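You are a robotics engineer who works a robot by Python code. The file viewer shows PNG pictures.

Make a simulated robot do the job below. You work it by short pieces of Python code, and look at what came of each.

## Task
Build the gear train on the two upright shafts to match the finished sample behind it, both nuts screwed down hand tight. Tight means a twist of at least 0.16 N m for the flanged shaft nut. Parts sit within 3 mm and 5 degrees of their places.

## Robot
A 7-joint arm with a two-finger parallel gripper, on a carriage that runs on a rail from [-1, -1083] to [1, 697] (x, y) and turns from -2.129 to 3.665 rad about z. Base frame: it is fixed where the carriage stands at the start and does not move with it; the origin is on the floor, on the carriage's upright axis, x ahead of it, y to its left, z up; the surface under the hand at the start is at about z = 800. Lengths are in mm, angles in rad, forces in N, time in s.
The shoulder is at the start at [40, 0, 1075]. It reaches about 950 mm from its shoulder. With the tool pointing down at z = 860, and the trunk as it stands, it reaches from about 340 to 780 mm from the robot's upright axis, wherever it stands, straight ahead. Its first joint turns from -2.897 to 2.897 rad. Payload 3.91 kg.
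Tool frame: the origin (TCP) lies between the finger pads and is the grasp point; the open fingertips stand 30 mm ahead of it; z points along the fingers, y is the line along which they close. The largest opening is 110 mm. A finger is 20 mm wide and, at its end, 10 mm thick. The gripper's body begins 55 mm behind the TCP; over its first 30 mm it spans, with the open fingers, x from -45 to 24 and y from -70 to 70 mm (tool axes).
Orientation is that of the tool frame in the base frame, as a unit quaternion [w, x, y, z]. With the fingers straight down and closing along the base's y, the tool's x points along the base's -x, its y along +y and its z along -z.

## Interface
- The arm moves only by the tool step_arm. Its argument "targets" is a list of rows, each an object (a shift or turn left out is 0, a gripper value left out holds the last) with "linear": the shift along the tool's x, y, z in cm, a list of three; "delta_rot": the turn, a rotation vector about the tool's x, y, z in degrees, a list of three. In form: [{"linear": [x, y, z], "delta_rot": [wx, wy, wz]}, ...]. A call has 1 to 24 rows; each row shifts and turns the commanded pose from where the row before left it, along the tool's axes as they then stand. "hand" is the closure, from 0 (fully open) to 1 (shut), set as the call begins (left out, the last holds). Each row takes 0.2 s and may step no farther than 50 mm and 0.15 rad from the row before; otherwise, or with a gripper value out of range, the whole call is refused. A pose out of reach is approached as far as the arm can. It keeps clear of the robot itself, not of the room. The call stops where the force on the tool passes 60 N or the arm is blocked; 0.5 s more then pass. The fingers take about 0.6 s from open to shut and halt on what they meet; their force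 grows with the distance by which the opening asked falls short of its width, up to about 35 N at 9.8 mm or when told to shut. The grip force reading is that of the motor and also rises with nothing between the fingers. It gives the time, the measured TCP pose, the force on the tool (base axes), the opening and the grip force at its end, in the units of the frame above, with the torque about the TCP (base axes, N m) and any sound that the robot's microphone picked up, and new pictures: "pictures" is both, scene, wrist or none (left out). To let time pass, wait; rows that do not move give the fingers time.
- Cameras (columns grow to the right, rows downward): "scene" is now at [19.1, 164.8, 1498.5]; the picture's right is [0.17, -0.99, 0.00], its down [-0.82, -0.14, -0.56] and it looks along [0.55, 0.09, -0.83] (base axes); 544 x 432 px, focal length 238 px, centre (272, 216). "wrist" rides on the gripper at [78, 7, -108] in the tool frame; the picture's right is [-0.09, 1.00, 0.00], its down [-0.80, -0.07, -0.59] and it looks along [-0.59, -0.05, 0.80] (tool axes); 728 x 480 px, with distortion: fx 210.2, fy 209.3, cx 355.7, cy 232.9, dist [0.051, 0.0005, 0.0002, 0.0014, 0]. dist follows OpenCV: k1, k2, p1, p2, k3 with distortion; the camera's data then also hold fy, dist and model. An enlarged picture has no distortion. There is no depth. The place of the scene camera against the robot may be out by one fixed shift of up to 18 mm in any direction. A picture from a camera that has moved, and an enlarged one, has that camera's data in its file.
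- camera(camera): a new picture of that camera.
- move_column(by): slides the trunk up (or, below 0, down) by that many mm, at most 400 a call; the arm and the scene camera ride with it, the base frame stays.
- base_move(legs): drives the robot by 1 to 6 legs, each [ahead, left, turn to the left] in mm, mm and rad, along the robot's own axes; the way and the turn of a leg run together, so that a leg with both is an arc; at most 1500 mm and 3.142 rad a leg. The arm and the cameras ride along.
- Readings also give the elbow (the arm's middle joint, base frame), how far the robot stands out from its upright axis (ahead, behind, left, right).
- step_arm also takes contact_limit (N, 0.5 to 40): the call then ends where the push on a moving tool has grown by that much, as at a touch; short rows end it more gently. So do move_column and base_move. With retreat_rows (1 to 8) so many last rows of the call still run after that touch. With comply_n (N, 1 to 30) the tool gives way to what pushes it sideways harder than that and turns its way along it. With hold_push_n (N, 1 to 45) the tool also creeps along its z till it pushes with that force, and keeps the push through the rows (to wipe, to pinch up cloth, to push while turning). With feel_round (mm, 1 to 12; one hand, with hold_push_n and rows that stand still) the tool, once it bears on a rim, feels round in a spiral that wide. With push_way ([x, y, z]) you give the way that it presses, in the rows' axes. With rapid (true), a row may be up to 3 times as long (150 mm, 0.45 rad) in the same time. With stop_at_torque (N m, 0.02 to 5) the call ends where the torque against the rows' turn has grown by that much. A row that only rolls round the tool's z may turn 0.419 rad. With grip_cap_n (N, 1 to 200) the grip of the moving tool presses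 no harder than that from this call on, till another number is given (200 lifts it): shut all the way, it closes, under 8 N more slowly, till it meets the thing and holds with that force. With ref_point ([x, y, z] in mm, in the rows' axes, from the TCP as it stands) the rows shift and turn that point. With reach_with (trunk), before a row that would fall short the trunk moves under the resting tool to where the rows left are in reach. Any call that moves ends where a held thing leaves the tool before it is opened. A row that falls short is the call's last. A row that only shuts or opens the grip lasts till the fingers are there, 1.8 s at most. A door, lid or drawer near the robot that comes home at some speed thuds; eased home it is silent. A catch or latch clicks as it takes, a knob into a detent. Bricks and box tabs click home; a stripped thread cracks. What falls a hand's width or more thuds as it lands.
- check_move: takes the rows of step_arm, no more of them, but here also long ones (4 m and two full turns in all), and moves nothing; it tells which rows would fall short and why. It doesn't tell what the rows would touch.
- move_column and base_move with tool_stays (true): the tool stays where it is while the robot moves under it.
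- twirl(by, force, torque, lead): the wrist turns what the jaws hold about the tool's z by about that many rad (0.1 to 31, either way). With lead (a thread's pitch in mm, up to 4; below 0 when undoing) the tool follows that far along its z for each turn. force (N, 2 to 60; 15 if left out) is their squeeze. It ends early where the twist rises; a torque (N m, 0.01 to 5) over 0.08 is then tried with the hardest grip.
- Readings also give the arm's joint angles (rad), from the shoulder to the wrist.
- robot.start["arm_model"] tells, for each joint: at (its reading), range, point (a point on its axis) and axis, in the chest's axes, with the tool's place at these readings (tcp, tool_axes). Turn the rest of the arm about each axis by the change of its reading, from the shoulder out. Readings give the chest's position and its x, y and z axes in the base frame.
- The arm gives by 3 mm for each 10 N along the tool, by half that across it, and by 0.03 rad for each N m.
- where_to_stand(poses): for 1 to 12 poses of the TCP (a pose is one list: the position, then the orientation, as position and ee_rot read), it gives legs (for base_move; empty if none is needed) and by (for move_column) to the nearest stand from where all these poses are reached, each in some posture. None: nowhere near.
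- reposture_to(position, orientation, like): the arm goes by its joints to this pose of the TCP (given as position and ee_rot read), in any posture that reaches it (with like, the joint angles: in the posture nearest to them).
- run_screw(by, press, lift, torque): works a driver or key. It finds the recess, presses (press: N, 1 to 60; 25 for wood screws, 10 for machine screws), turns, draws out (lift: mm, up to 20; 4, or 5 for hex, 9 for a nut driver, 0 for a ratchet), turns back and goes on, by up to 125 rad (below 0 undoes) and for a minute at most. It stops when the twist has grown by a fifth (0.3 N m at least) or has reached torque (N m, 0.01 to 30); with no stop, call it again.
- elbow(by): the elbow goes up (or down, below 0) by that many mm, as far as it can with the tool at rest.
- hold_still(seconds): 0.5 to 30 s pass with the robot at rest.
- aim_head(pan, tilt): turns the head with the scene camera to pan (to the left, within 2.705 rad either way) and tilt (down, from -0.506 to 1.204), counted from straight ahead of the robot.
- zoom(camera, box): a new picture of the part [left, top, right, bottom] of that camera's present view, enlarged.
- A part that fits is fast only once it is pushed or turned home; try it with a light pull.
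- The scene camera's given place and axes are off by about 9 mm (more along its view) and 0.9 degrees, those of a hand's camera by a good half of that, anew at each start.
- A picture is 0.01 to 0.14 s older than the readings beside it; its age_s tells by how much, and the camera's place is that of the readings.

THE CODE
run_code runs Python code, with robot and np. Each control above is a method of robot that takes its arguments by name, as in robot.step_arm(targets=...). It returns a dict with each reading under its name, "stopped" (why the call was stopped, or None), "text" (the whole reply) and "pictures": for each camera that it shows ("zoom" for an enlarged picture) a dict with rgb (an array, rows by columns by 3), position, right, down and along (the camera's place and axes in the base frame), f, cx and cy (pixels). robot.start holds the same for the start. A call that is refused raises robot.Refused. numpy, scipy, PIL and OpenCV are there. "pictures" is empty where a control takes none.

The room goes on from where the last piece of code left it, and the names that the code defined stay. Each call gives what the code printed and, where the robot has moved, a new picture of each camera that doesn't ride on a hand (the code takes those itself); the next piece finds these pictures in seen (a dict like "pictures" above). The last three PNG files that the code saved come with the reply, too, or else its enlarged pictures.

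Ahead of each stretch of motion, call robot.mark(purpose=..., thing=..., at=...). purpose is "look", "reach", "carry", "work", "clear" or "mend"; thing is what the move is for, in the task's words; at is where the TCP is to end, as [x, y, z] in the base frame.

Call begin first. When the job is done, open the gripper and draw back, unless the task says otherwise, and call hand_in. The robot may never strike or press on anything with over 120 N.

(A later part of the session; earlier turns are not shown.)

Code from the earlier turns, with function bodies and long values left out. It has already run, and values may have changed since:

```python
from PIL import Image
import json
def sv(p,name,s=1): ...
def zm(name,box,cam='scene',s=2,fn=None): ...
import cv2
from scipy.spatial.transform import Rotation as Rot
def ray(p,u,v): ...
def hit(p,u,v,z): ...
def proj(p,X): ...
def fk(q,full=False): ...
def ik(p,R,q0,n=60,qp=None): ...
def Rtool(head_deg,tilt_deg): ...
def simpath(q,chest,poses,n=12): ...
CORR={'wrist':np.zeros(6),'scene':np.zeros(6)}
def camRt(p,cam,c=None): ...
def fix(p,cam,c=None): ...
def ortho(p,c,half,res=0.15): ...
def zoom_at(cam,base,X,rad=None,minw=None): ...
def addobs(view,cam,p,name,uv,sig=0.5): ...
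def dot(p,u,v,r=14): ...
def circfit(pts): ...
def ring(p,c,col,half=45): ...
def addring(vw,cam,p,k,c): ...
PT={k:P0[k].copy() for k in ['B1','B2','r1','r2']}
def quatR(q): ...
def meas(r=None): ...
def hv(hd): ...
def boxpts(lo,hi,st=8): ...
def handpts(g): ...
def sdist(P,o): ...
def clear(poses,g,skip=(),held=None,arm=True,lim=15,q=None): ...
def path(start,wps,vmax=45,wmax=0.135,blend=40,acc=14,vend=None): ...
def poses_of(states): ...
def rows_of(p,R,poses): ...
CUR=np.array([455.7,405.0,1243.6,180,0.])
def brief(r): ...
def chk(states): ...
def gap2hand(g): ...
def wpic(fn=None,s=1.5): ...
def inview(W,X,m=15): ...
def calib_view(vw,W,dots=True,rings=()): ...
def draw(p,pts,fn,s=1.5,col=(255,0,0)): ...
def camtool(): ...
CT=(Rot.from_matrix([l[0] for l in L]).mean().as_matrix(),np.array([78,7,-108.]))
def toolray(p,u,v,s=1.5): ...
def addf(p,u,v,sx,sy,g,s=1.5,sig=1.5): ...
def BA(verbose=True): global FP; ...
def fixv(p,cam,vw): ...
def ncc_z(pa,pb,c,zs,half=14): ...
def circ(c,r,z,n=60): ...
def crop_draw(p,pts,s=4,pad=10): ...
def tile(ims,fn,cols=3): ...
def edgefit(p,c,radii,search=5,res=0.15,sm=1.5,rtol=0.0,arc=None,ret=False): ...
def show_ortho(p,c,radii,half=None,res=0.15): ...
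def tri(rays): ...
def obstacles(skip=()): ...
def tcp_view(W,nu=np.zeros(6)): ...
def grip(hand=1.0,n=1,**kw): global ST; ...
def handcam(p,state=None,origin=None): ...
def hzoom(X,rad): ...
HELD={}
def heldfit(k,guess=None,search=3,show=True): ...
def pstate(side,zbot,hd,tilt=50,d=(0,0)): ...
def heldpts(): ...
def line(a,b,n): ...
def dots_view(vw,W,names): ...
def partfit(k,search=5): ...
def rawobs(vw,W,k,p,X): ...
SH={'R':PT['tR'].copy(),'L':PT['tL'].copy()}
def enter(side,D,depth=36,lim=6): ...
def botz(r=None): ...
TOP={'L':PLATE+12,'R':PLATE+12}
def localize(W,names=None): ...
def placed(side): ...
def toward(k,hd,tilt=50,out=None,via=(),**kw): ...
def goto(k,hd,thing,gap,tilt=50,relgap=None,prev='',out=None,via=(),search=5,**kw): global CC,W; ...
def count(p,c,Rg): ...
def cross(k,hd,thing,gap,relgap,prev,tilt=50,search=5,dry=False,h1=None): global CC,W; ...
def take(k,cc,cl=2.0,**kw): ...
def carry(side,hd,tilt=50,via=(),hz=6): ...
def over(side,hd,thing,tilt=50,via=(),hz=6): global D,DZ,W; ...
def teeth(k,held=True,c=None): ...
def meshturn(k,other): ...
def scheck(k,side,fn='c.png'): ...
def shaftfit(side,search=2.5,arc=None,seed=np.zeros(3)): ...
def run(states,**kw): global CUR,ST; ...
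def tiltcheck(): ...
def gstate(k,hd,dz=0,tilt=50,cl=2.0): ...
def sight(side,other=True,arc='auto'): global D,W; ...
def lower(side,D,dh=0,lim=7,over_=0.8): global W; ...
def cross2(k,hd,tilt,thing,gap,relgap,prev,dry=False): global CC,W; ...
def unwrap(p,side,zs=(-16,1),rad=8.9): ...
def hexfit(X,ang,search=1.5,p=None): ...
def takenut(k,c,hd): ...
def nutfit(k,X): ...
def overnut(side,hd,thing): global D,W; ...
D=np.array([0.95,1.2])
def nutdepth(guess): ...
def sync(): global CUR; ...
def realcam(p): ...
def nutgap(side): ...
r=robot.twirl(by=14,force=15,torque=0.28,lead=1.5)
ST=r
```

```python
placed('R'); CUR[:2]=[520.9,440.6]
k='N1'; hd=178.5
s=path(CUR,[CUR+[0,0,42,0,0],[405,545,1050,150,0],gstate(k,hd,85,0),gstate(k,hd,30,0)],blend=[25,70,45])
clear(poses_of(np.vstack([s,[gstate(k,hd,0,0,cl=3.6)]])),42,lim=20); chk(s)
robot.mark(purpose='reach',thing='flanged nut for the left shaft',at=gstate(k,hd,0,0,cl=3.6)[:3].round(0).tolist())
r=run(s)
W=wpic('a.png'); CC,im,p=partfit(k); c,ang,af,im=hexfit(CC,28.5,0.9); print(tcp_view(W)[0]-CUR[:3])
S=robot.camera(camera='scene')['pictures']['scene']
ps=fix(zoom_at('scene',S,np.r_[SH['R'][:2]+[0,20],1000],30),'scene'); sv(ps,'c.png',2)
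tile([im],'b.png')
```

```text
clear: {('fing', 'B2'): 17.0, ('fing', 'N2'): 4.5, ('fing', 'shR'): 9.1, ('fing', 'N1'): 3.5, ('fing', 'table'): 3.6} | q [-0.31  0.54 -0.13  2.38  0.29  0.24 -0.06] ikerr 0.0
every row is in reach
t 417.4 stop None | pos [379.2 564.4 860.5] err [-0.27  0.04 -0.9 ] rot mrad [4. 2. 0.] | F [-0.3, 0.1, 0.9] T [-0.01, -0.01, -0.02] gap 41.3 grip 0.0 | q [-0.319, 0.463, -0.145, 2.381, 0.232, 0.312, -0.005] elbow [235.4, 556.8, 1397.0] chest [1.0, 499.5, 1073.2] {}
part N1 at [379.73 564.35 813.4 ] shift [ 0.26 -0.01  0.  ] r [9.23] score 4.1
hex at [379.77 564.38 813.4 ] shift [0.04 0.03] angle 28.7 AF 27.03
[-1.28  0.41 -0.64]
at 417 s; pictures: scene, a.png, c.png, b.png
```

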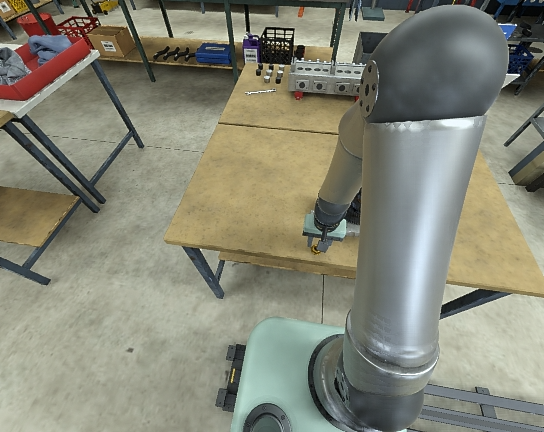

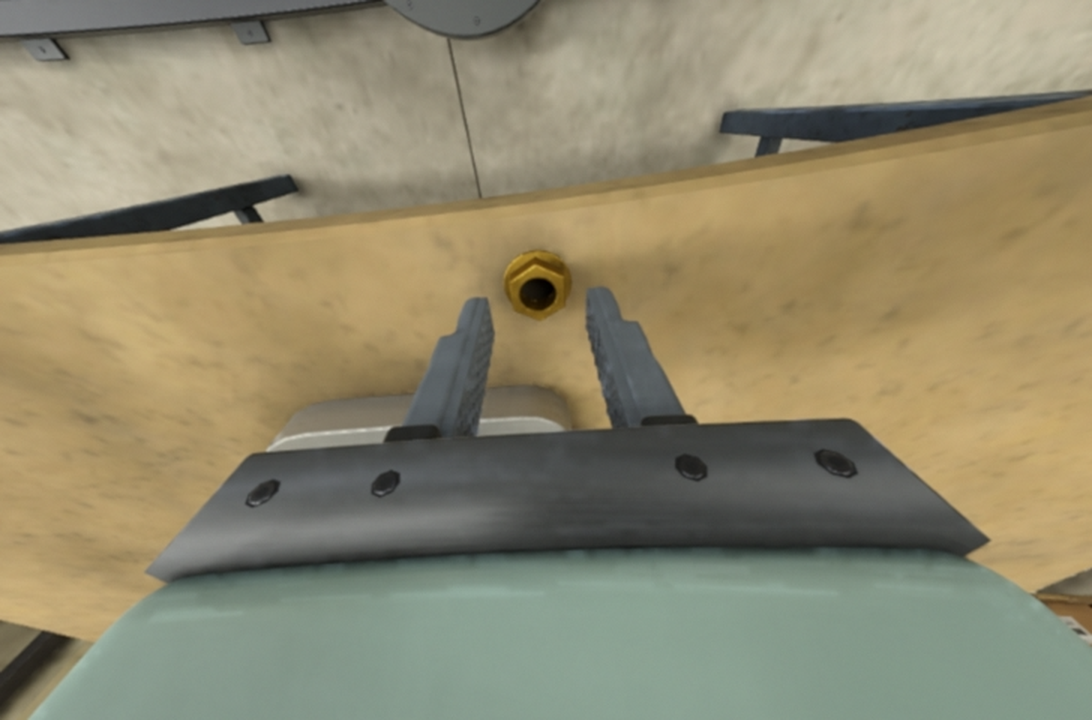

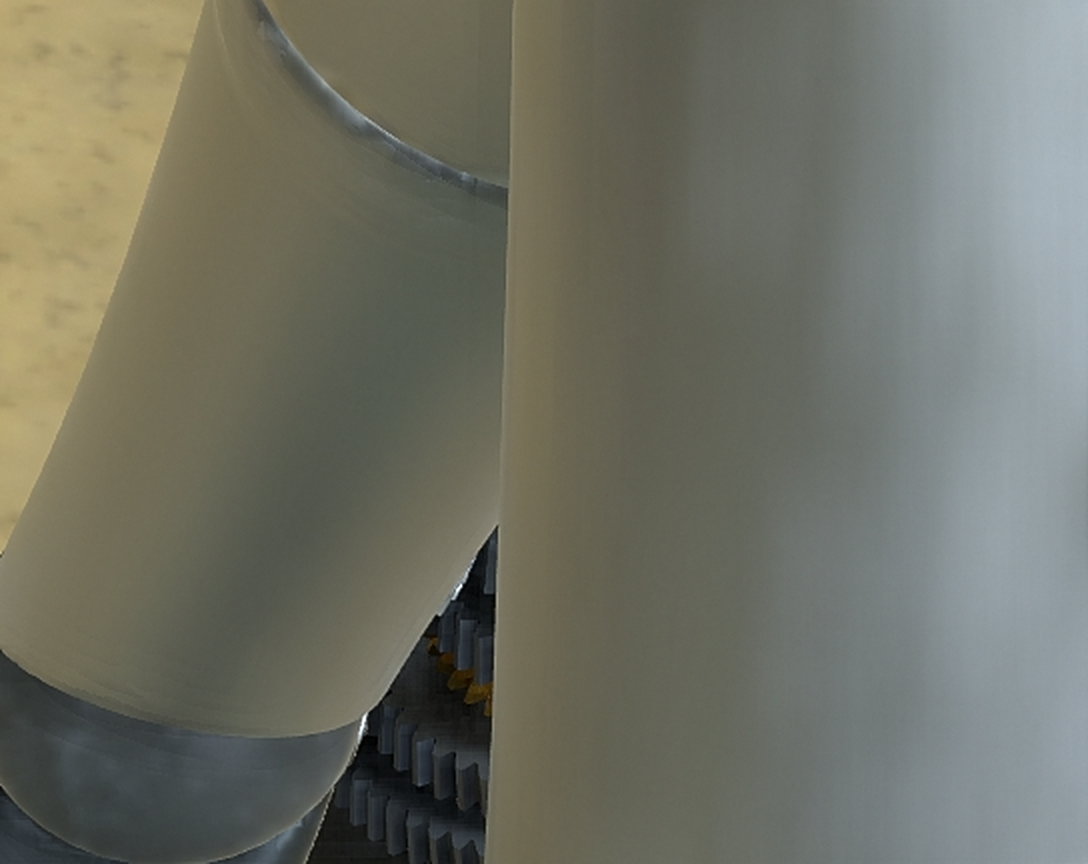

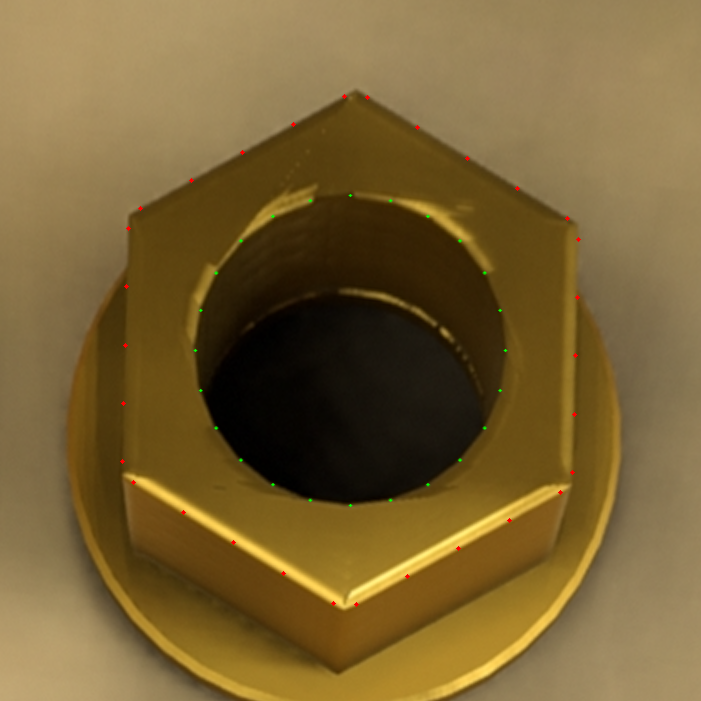

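```python
CUR[2]-=0.7
im=takenut('N1',c,178.7); tile([im],'c.png')
assert 25<ST['finger_gap']<28
HC=HELD['c'].copy()
def overnut(side,hd,thing):
    global W,D
    k=HELD['k']; s=carry(side,hd,0,via=[np.r_[CUR[:2]+[8,0],1030,(CUR[3]+hd)/2,0]],hz=5)
    robot.mark(purpose='carry',thing=thing,at=pstate(side,SH[side][2]-6,hd,0)[:3].round(0).tolist())
    r=run(s)
    if r['stopped']: return
    W=wpic('a.png'); X=CUR[:3]+Rtool(*CUR[3:])@HELD['c']
    im=show_ortho(handcam(hzoom(X,22)),X-[0,0,0.6],[9.25,13.5,15.6],21,0.09)
    d,im1,p=shaftfit(side,arc=(hd+180-50,hd+180+50),search=2.2); off=localize(W)
    print('by camera reading',tcp_view(W)[0]-CUR[:3])
    D=d[:2].copy(); tile([im,im1],'b.png',2)
assert np.linalg.norm(HC[:2])<1.2
overnut('L',215,'flanged nut onto the left shaft')
```

```text
clear: {('fing', 'N1'): 3.2, ('fing', 'table'): 3.6} | q [-0.29  0.54 -0.11  2.38  0.25  0.23 -0.03] ikerr 0.0
t 418.7 stop None | pos [378.8 565.4 834.3] err [-0.97  1.02  1.3 ] rot mrad [6. 2. 5.] | F [-0.4, 0.7, -0.9] T [-0.02, 0.0, -0.02] gap 41.3 grip 0.0 | q [-0.279, 0.541, -0.101, 2.374, 0.251, 0.239, -0.033] elbow [260.8, 555.9, 1378.2] chest [1.0, 499.5, 1073.2] {}
t 419.3 stop None | pos [378.7 565.4 834.3] err [-1.07  1.02  1.3 ] rot mrad [6. 2. 5.] | F [0.3, 0.0, 0.8] T [-0.03, 0.0, -0.03] gap 26.1 grip 35.0 | q [-0.279, 0.541, -0.101, 2.374, 0.251, 0.239, -0.033] elbow [260.8, 555.9, 1378.2] chest [1.0, 499.5, 1073.2] {}
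hex at [380.12 564.51 812.15] shift [0.35 0.13] angle 268.3 AF 26.45
by size [  1.84   0.01 -23.25] by height [  0.35   0.13 -20.85]
in tool [-1.1   0.09 21.45]
clear: {('fing', 'table'): 14.0, ('held', 'table'): 8.5, ('held', 'shL'): 5.3, ('fing', 'shL'): 10.9} | q [-0.24  0.34 -0.26  1.83  0.1   0.99 -0.68] ikerr 0.0
13 rows
t 422.3 stop None | pos [ 518.1  510.2 1049.2] err [-1.91 -1.38  0.25] rot mrad [ 9.  5. -2.] | F [0.2, 0.0, -1.2] T [0.01, 0.0, 0.03] gap 26.1 grip 34.9 | q [-0.239, 0.34, -0.267, 1.824, 0.117, 0.997, -0.689] elbow [198.8, 529.2, 1420.5] chest [1.0, 499.5, 1073.7] {}
shaft L off [0.48 1.26 0.  ] score 3.04
holes 3 tool off [-0.72  0.78  0.63] resid 0.19
by camera reading [ 0.41 -1.85  1.48]
at 422 s; pictures: scene, c.png, a.png, b.png
```

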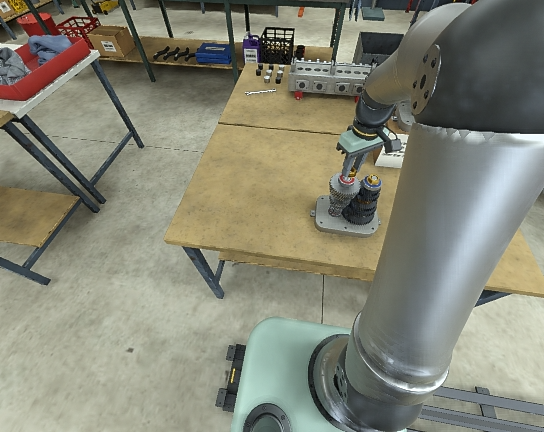

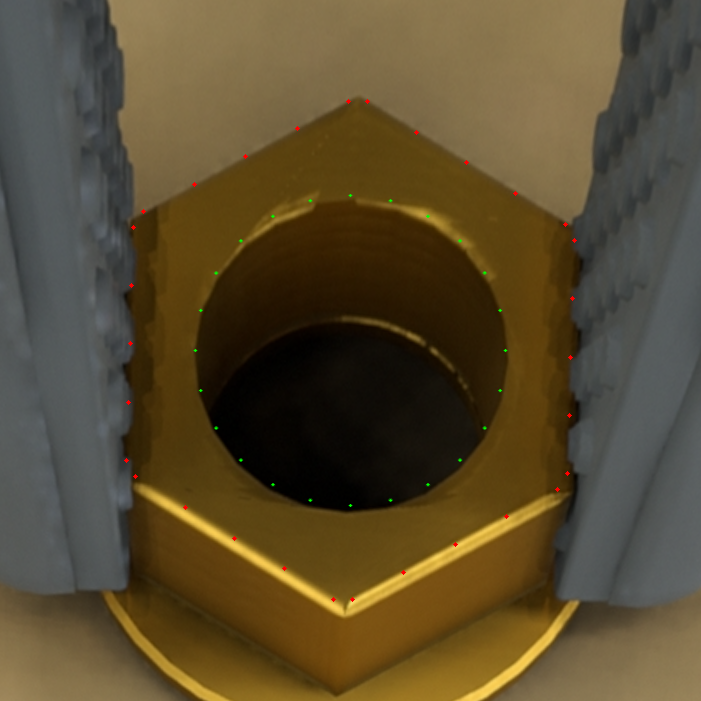

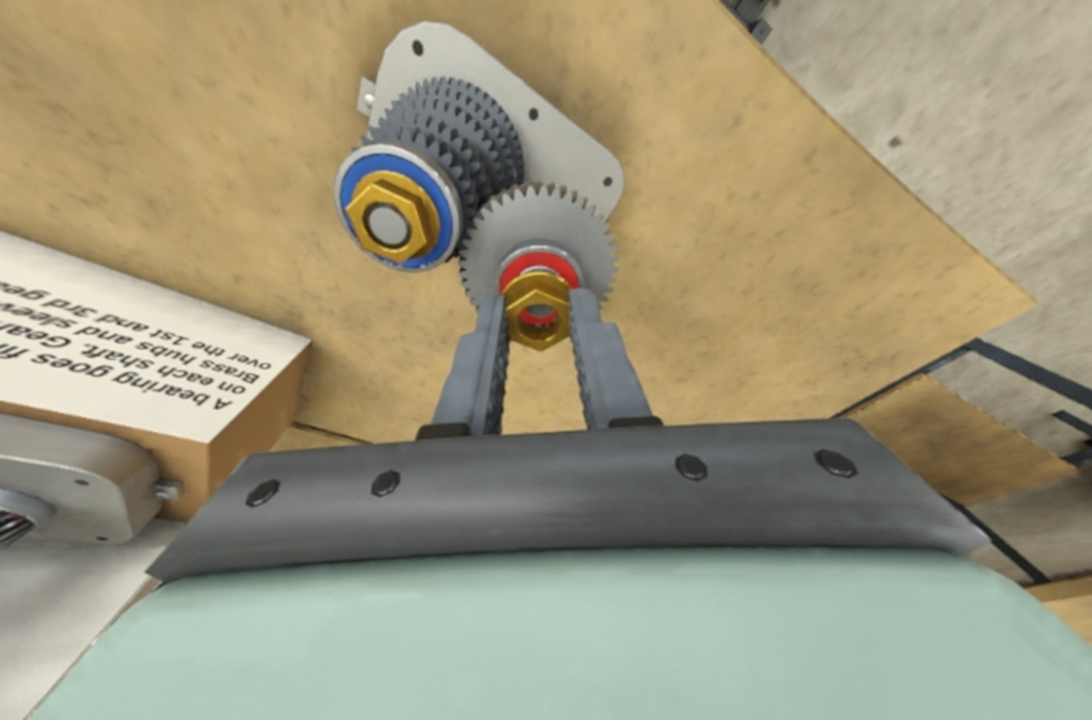

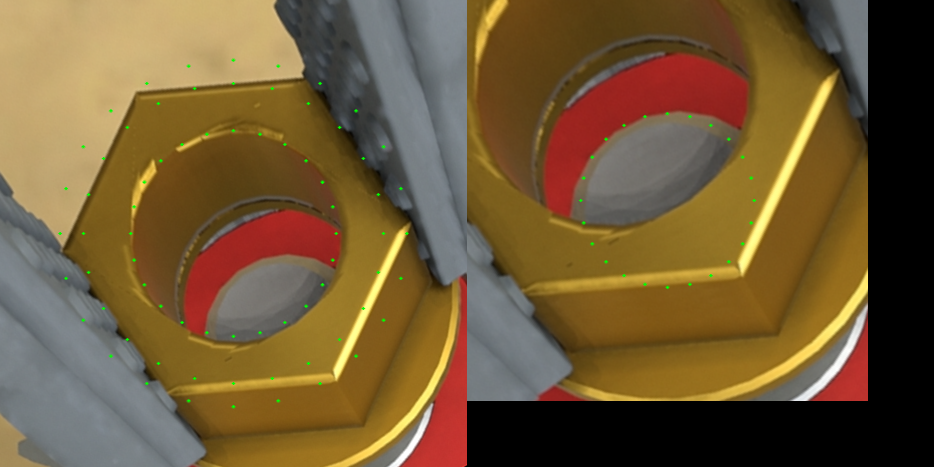

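```python
HELD['c']=np.array([-0.05,0.12,20.3])
p0,Rm=meas(); Rv=tcp_view(W)[1]; E=Rot.from_matrix(Rv@Rtool(*CUR[3:]).T).as_rotvec(); print('lean mrad',E*1000)
def leancam(p):
    c=CORR['wrist']; R=Rv@CT[0]@Rot.from_rotvec(c[3:]).as_matrix(); t=CUR[:3]+Rv@(CT[1]+CT[0]@c[:3])
    q=dict(p); q.update(position=t,right=R[:,0],down=R[:,1],along=R[:,2]); return q
pR=leancam(hzoom(SH['R'],20)); cR,_,s_=edgefit(pR,SH['R'],[6.94],search=3.5,res=0.08,sm=2); print('R',cR-SH['R'],s_)
pL=leancam(hzoom(SH['L'],20)); cL,_,s_=edgefit(pL,SH['L']+(cR-SH['R']),[6.94],search=0.9,res=0.08,sm=1.5,arc=(35-55,35+55)); print('L',cL-SH['L'],s_)
tile([show_ortho(pR,cR,[6.94],16,0.06),show_ortho(pL,cL,[6.94],16,0.06)],'a.png')
Es=[(SH['R'],ray(pR,*proj(pR,cR)[0])),(SH['L'],ray(pL,*proj(pL,cL)[0]))]
for k in ('dNR','dNM','dNL'):
    q=leancam(hzoom(PT[k],8)); uv=proj(q,PT[k])[0]; rr=int(np.abs(proj(q,PT[k]+np.array([[7,0,0],[0,7,0]]))-uv).max())+8; c_=dot(q,*uv,rr)
    if c_ is not None: Es.append((PT[k],ray(q,*c_)))
X,e=tri(Es); print(len(Es),'tool off',X-pR['position'],e); OFFN=X-pR['position']
S=robot.camera(camera='scene')['pictures']['scene']
ps=fix(zoom_at('scene',S,np.r_[SH['R'][:2],1000],30),'scene'); NR=ps
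pts=np.vstack([circ(SH['R'],23,995.3,40),circ(SH['R'],17.8,995.3,40),circ(SH['R'],6.94,1008.7,16)])
tile([crop_draw(ps,pts,8,14)],'c.png')
```

```text
lean mrad [ 9.09  4.76 -0.81]
R [-0.52  1.73  0.  ] 4.517756108572417
L [0.44 1.16 0.  ] 3.154271488028317
5 tool off [ 0.22 -1.4   0.19] 0.7215030317582508
at 422 s; pictures: a.png, c.png
```

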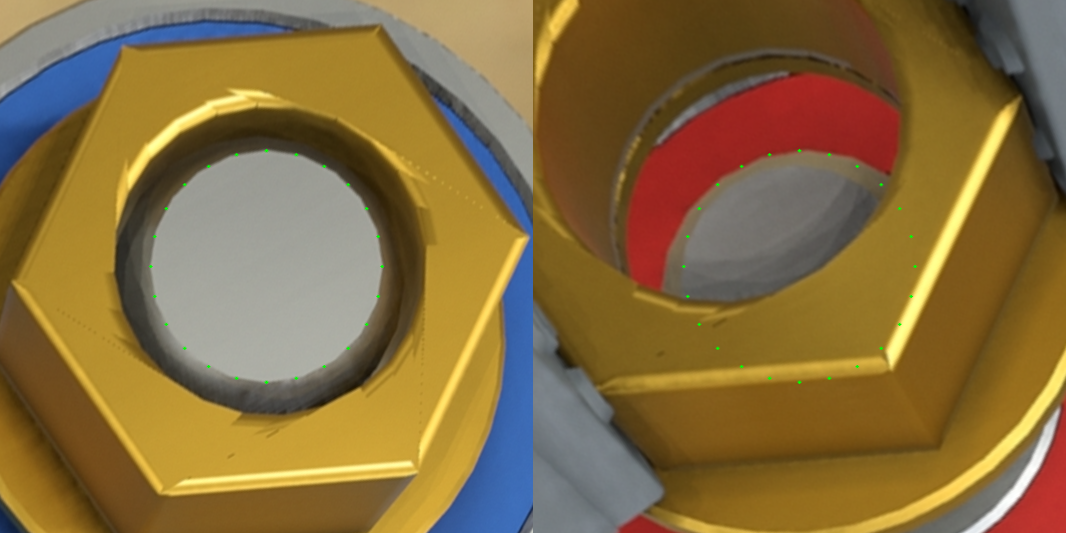

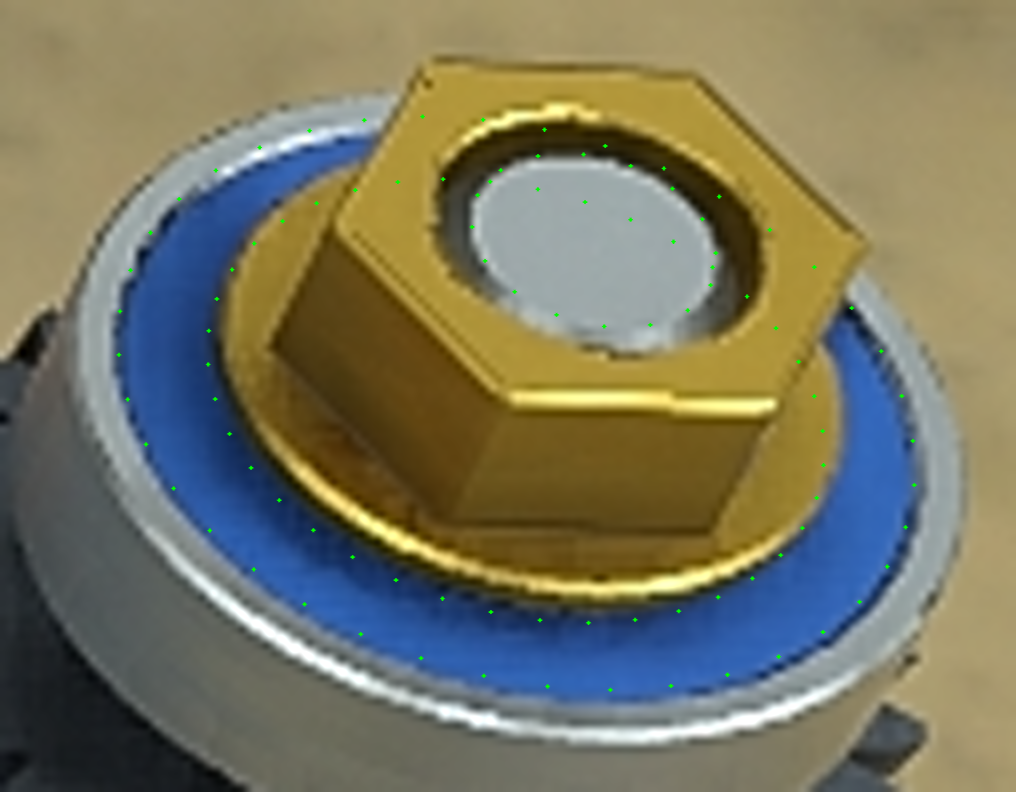

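```python
import glob,os
fs=sorted(glob.glob('**/*zoom*',recursive=True))[:8]; print(os.getcwd(),fs, sorted(os.listdir('.'))[:12])
for f in fs:
    if f.endswith('png'): im=Image.open(f); print(f,im.size,im.info)
```

```text
/workdir/runs/start0 ['pics/002_zoom.json', 'pics/002_zoom.png', 'pics/003_zoom.json', 'pics/003_zoom.png', 'pics/004_zoom.json', 'pics/004_zoom.png', 'pics/005_zoom.json', 'pics/005_zoom.png'] ['.link', '.mark', '.new', '.shown', 'a.png', 'b.png', 'c.png', 'now.json', 'pics', 'printed.txt']
pics/002_zoom.png (544, 432) {}
pics/003_zoom.png (544, 432) {}
pics/004_zoom.png (544, 432) {}
pics/005_zoom.png (544, 432) {}
at 422 s; pictures: none, as the robot has not moved
```

```python
j=json.load(open('pics/005_zoom.json')); print(j)
sp={k:(np.array(v) if isinstance(v,list) else v) for k,v in j.items()}; sp['rgb']=np.array(Image.open('pics/005_zoom.png').convert('RGB'))
```

```text
{'position': [19.1, 164.8, 1498.5], 'right': [0.1684, -0.9857, 0.0], 'down': [-0.8199, -0.1401, -0.5551], 'along': [0.5471, 0.0935, -0.8318], 'f': 1977.9, 'cx': 85.1, 'cy': 1445.5, 'age_s': 0.111}
at 422 s; pictures: none, as the robot has not moved
```

```python
q=fixv(sp,'scene','s0')
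uvL,uvR=np.array([381,133])/2-.25,np.array([753,157])/2-.25
zs=np.arange(1050,1250,0.1); dd=[np.linalg.norm(hit(q,*uvL,z)-hit(q,*uvR,z)) for z in zs]; z0=zs[np.argmin(np.abs(np.array(dd)-72))]
SL,SR=hit(q,*uvL,z0),hit(q,*uvR,z0); print(SL,SR)
def zfit(p,c,r,z0,z1,arc=None):
    a=np.radians(np.linspace(*(arc or (0,360)),150)); g=p['rgb'].astype(np.float32); out=[]
    g=cv2.GaussianBlur(g,(0,0),0.6)
    for z in np.arange(z0,z1,0.05):
        v=[cv2.remap(g,*[proj(p,np.stack([c[0]+rr*np.cos(a),c[1]+rr*np.sin(a),np.full(150,c[2]+z)],1)).astype(np.float32)[None,:,i] for i in (0,1)],cv2.INTER_LINEAR)[0] for rr in (r-0.25,r+0.25)]
        out.append(np.linalg.norm(v[0]-v[1],axis=1).mean())
    return round(z0+0.05*np.argmax(out),2)
def profile(p,c,rs=23.0,col='b'):
    v=p['position']-c; a0=np.degrees(np.arctan2(v[1],v[0]))
    print('view',round(np.degrees(np.arctan2(np.hypot(*v[:2]),v[2])),1),'seal rim',zfit(p,c,rs,-16,-12.5,(a0-60,a0+60)),'flange outline',zfit(p,c,17.8,-13.5,-10,(a0-60,a0+60)),'bore edge',zfit(p,c,9.3,-1.5,3,(a0+100,a0+260)))
ims=[]
for p,c in [(q,SR),(NR,edgefit(NR,SH['R'],[6.94],search=1.5,sm=3)[0])]:
    c=edgefit(p,c,[6.94],search=1.5,sm=3)[0]; profile(p,c)
    ims.append(crop_draw(p,np.vstack([circ(c,23,c[2]-13.4,40),circ(c,17.8,c[2]-13.4,40),circ(c,6.94,c[2],16)]),6,14))
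tile(ims,'a.png')
```

```text
[ 885.29  246.05 1171.  ] [ 884.99  174.06 1171.  ]
view 69.3 seal rim -14.35 flange outline -10.5 bore edge 0.4
view 48.2 seal rim -16.0 flange outline -11.0 bore edge 0.55
at 422 s; pictures: a.png
```

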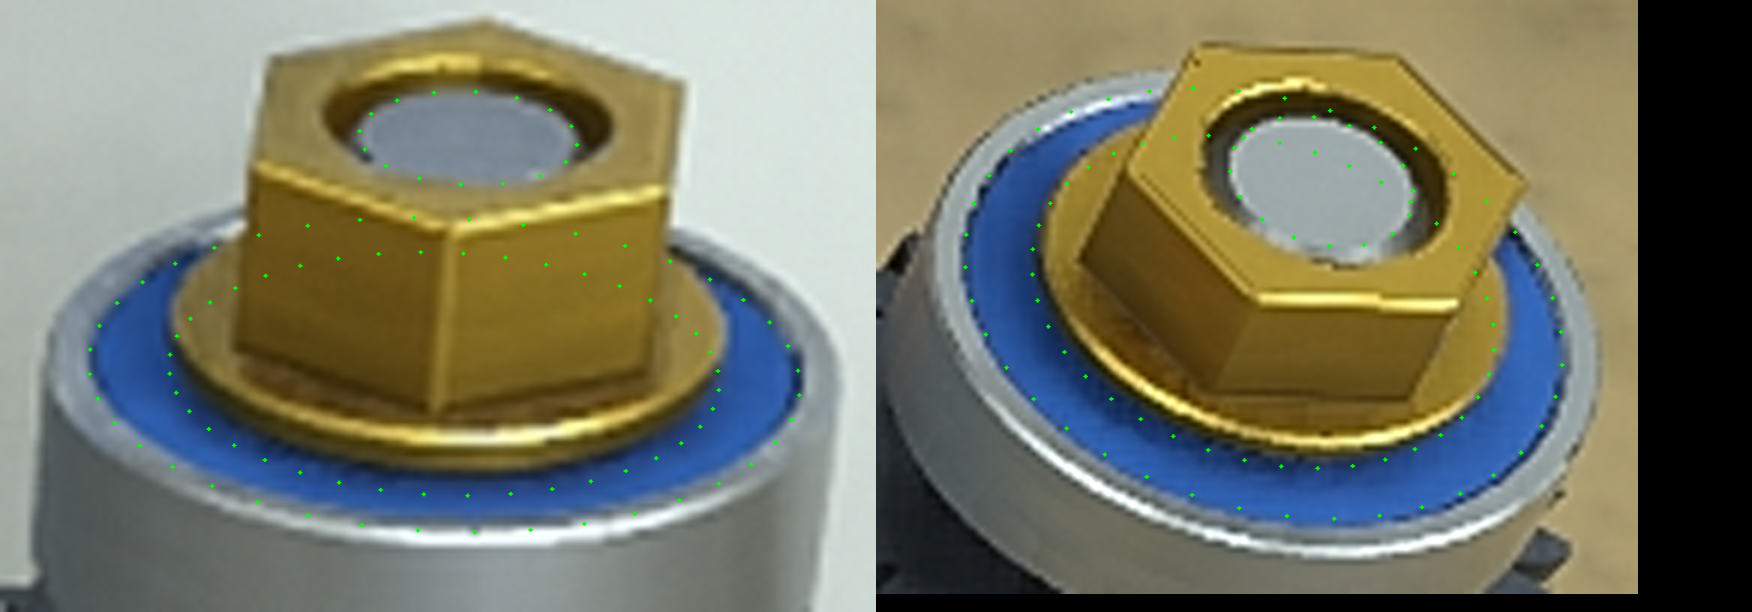

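```python
D=np.array([-0.25,1.3]); zt=SH['L'][2]; hd=CUR[3]
a=pstate('L',zt+1.5,hd,0,D); b=pstate('L',zt-7,hd,0,D)
st=np.vstack([[a],line(a,b,11)])
Rlean=Rot.from_rotvec([0.009,0.003,0]).as_matrix()@Rtool(hd,0)
rows=rows_of(CUR[:3],Rlean,poses_of(st))
r=robot.step_arm(targets=rows,contact_limit=4); ST=r; CUR=b.copy()
if r['stopped']: CUR[2]=r['position'][2]
brief(r); print('nut bottom',round(botz(),1),'shaft top',zt)
W=wpic('a.png'); d0,im0=nutdepth(7.5); tile([im0],'b.png')
```

```text
t 424.9 stop None | pos [ 520.9  512.  1037. ] err [ 0.27 -1.46  1.2 ] rot mrad [0. 6. 0.] | F [1.2, -0.6, 3.2] T [-0.01, 0.06, -0.02] gap 26.1 grip 35.5 | q [-0.243, 0.36, -0.264, 1.836, 0.113, 0.963, -0.681] elbow [206.7, 530.7, 1416.5] chest [0.9, 499.4, 1073.8] {}
nut bottom 1002.7 shaft top 1008.5040097602026
shaft top under nut top 7.56 side 0.08 score 3.3
at 425 s; pictures: scene, a.png, b.png
```

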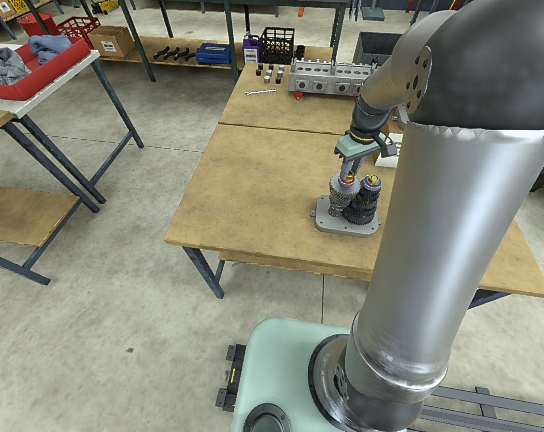

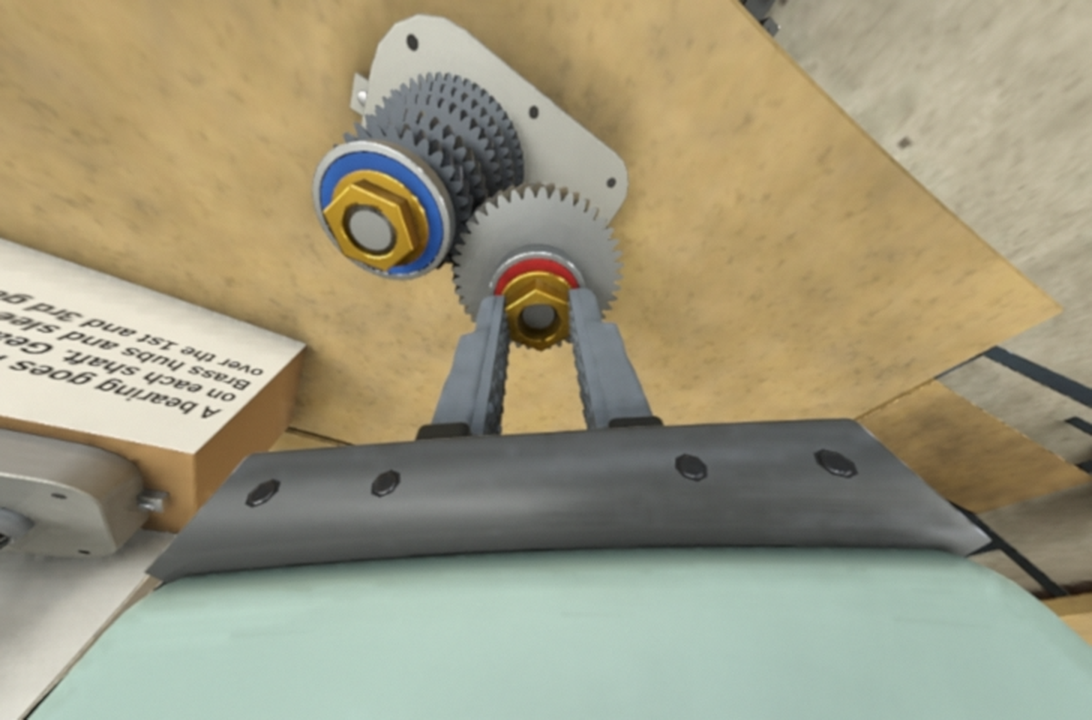

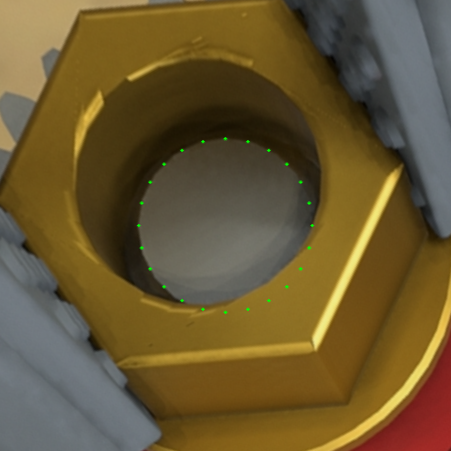

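```python
robot.mark(purpose='work',thing='screw the flanged nut down on the left shaft',at=[520.9,512.3,1031])
rows=[dict(linear=[0,0,0],delta_rot=[0,0,w]) for w in [6,12]+[18]*9+[12,6]]
r=robot.step_arm(targets=rows,hold_push_n=3,stop_at_torque=0.15); ST=r
if not r['stopped']: CUR[3]-=198
sync(); brief(r)
d1,im1=nutdepth(d0-0.8); tile([im1],'b.png')
```

```text
t 427.9 stop None | pos [ 520.   512.8 1035.9] err [-0.63 -0.66  0.  ] rot mrad [-2. -2. -0.] | F [0.0, 0.1, 2.7] T [-0.03, 0.06, 0.04] gap 26.1 grip 34.9 | q [-0.75, 0.506, -0.935, 1.84, 0.471, 1.033, 2.47] elbow [208.0, 617.5, 1394.9] chest [0.9, 499.6, 1073.8] {}
shaft top under nut top 6.76 side 0.08 score 5.7
at 428 s; pictures: scene, b.png
```

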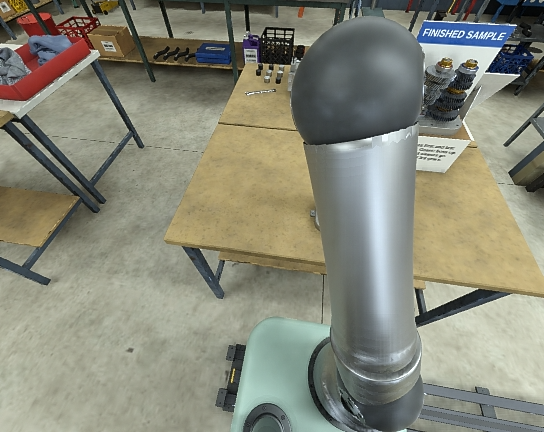

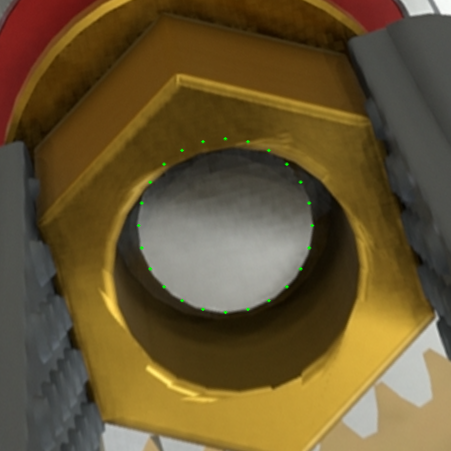

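```python
r=robot.twirl(by=31,force=15,torque=0.28,lead=1.5); ST=r; print(r['text'])
sync(); print(CUR)
W=wpic('a.png'); nutgap('L')
```

```text
t: 493.3
position: [520.8, 512.9, 1030.5]
ee_rot: [-0.004, 0.978, -0.208, 0.001]
wrist_force: [-0.1, 0.0, -0.5]
mean force: [0.02, 0.27, 0.02]
wrist_torque: [0.0, 0.01, -0.01]
finger_gap: 41.7
grasp_force: 0.0
joint angles: [-0.89, 0.656, -1.185, 1.848, 0.688, 1.121, 3.011]
elbow: [222.1, 665.5, 1367.0]
trunk travel left (down, up): [-519.0, 71.0]
robot x, y, heading: [1.0, 496.7, 0.001]
stands out: [615.0, 209.0, 408.0, 1792.0]
chest position: [1.0, 499.5, 1073.6]
chest axes: [[1.0, 0.0, 0.0], [0.0, 1.0, 0.0], [0.0, 0.0, 1.0]]
head pan, tilt: [0.169, 0.983]
fingers rolled: 19.548
strokes: 7
[ 520.63  513.46 1030.5   -24.01    0.  ]
relative to shaft top: bearing -14.86 flange rim -11.32 nut bore edge 1.24 [4.5 5.4 4.  3.7]
at 493 s; pictures: scene, a.png, b.png
```

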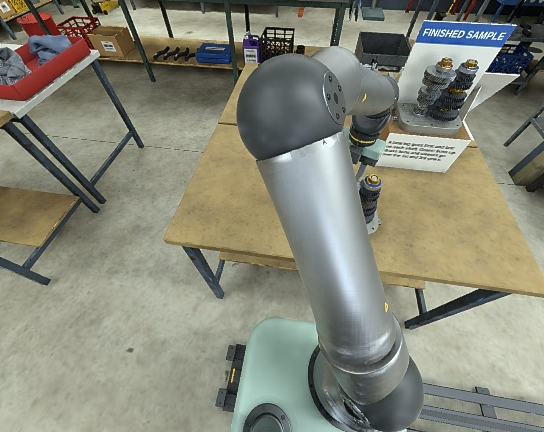

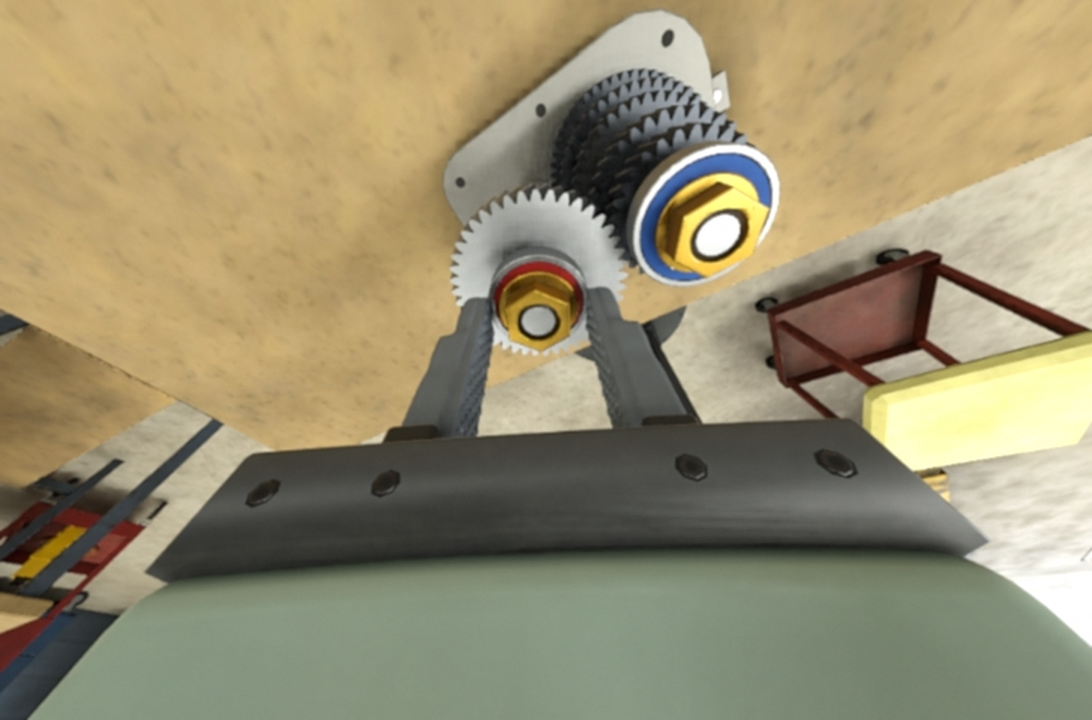

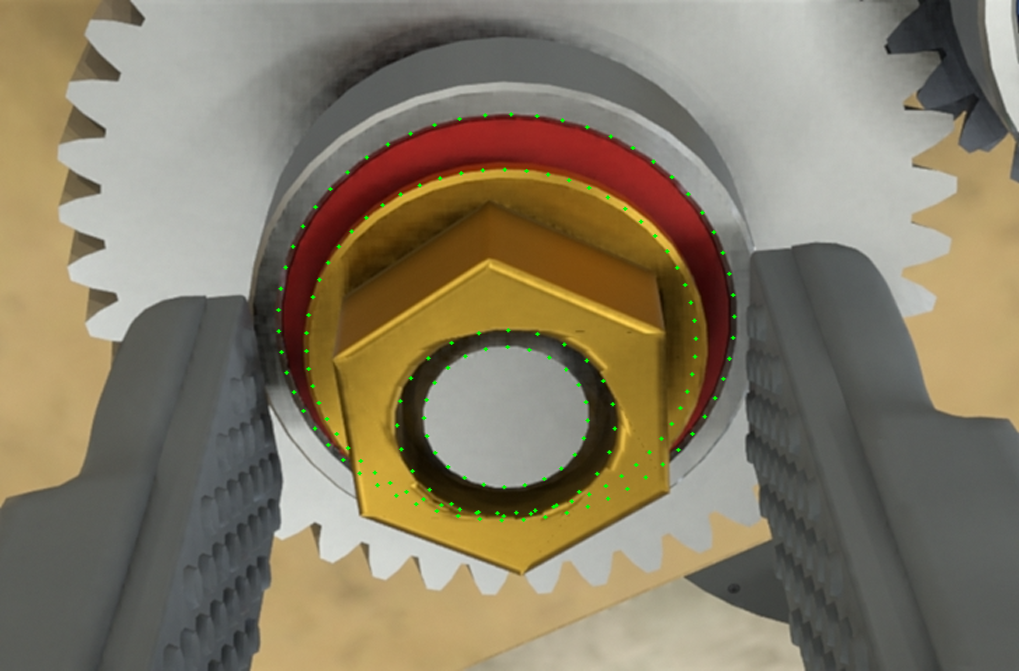

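```python
r=robot.twirl(by=14,force=15,torque=0.28,lead=1.5); ST=r; print(r['text'])
sync(); print(CUR)
W=wpic('a.png'); nutgap('L')
```

```text
t: 521.5
position: [521.1, 512.9, 1030.3]
ee_rot: [-0.005, 0.692, 0.722, 0.004]
wrist_force: [0.8, 0.2, -0.4]
mean force: [0.04, 0.01, -0.29]
wrist_torque: [-0.03, 0.01, 0.04]
finger_gap: 41.3
grasp_force: 0.1
joint angles: [-0.518, 0.417, -0.618, 1.847, 0.3, 0.972, 1.297]
elbow: [208.8, 572.3, 1411.0]
trunk travel left (down, up): [-519.0, 71.0]
robot x, y, heading: [1.0, 496.7, 0.001]
stands out: [577.0, 209.0, 408.0, 1792.0]
chest position: [1.0, 499.5, 1073.6]
chest axes: [[1.0, 0.0, 0.0], [0.0, 1.0, 0.0], [0.0, 0.0, 1.0]]
head pan, tilt: [0.169, 0.983]
fingers rolled: 1.92
strokes: 4
stopped: the twist at the wrist rose to the torque asked for
[ 520.63  513.46 1030.3    92.43    0.  ]
relative to shaft top: bearing -13.71 flange rim -11.9 nut bore edge 0.8 [4.2 6.5 3.8 4.4]
at 522 s; pictures: scene, a.png, b.png
```

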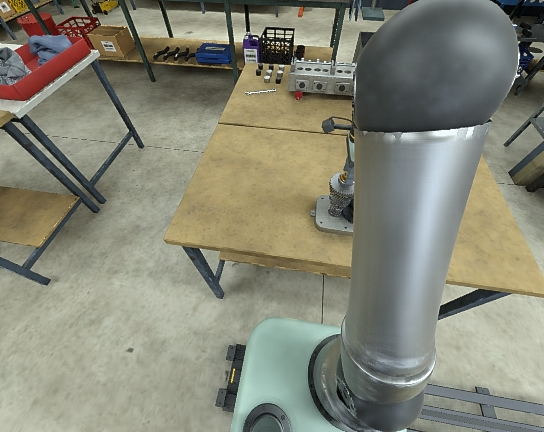

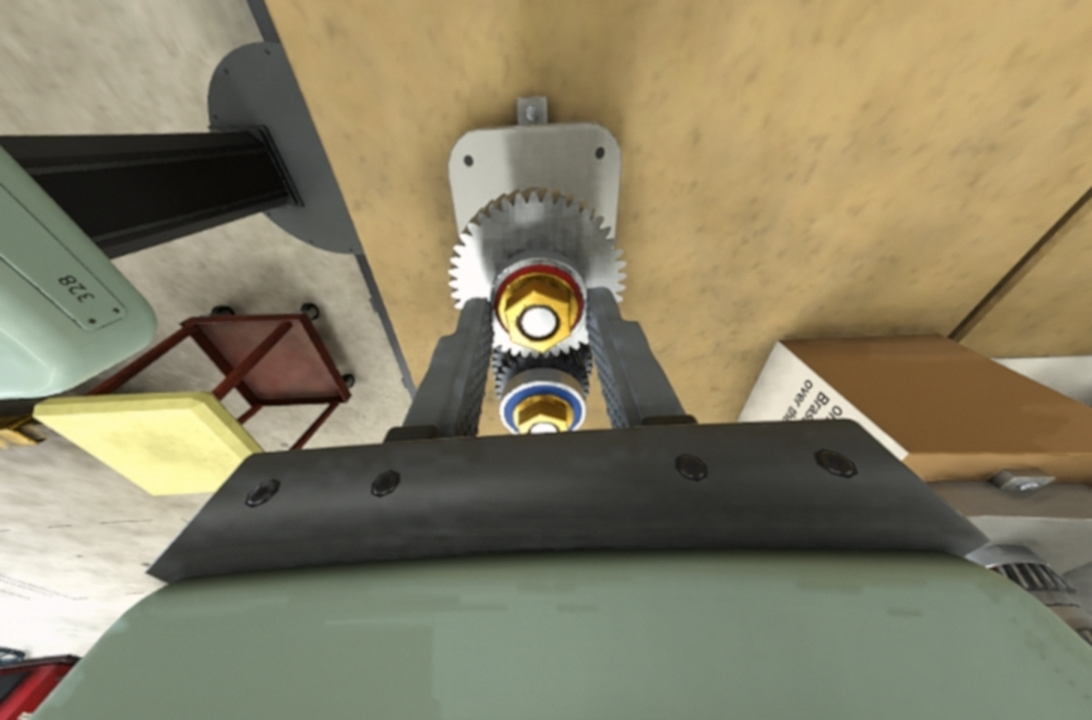

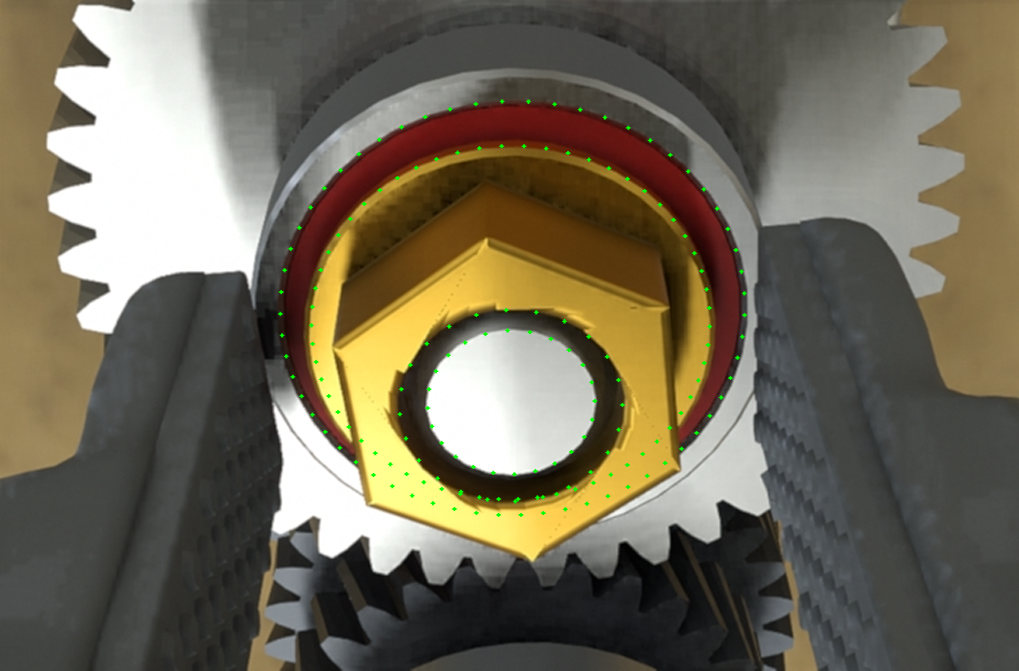

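```python
placed('L'); CUR[:2]=[521.0,512.7]
s=path(CUR,[CUR+[0,0,70,0,0],[440,290,1170,100,0]],blend=45)
clear(poses_of(s[:2]),60,lim=10); clear(poses_of(s[1:]),110,lim=25); chk(s)
robot.mark(purpose='clear',thing='finished gear train',at=s[-1][:3].round(0).tolist())
r=run(s,hand=0.0)
S=robot.camera(camera='scene')['pictures']['scene']
pa=fix(zoom_at('scene',S,[521,476,915],115),'scene'); sv(pa,'a.png',2)
W=wpic(); sv(zoom_at('wrist',W,[521,476,925],120),'b.png',1.5)
pb=fix(zoom_at('scene',S,[521,476,995],50),'scene')
for side,rs in (('L',20.7),('R',23.0)):
    c=edgefit(pb,SH[side],[6.94],search=2,sm=3)[0]; print(side,c-SH[side]); profile(pb,c,rs)
sv(pb,'c.png',2)
```

```text
clear: {} | q [-0.55  0.37 -0.64  1.8   0.25  1.05  1.34] ikerr 0.0
clear: {} | q [-0.21  0.21 -0.81  1.71  0.16  1.29  0.77] ikerr 0.0
every row is in reach
t 524.1 stop None | pos [ 440.3  287.6 1168.3] err [ 0.3 -2.4 -1.7] rot mrad [10. -3. -0.] | F [-0.5, 0.4, -0.1] T [-0.04, 0.02, -0.02] gap 110.0 grip 0.0 | q [-0.173, 0.209, -0.77, 1.714, 0.161, 1.283, 0.764] elbow [147.6, 488.8, 1441.1] chest [1.0, 499.5, 1073.6] {}
L [ 0.15 -0.01  0.  ]
view 46.9 seal rim -15.7 flange outline -11.05 bore edge 0.5
R [-0.05  0.03  0.  ]
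view 48.2 seal rim -16.0 flange outline -11.0 bore edge 0.4
at 524 s; pictures: scene, a.png, b.png, c.png
```

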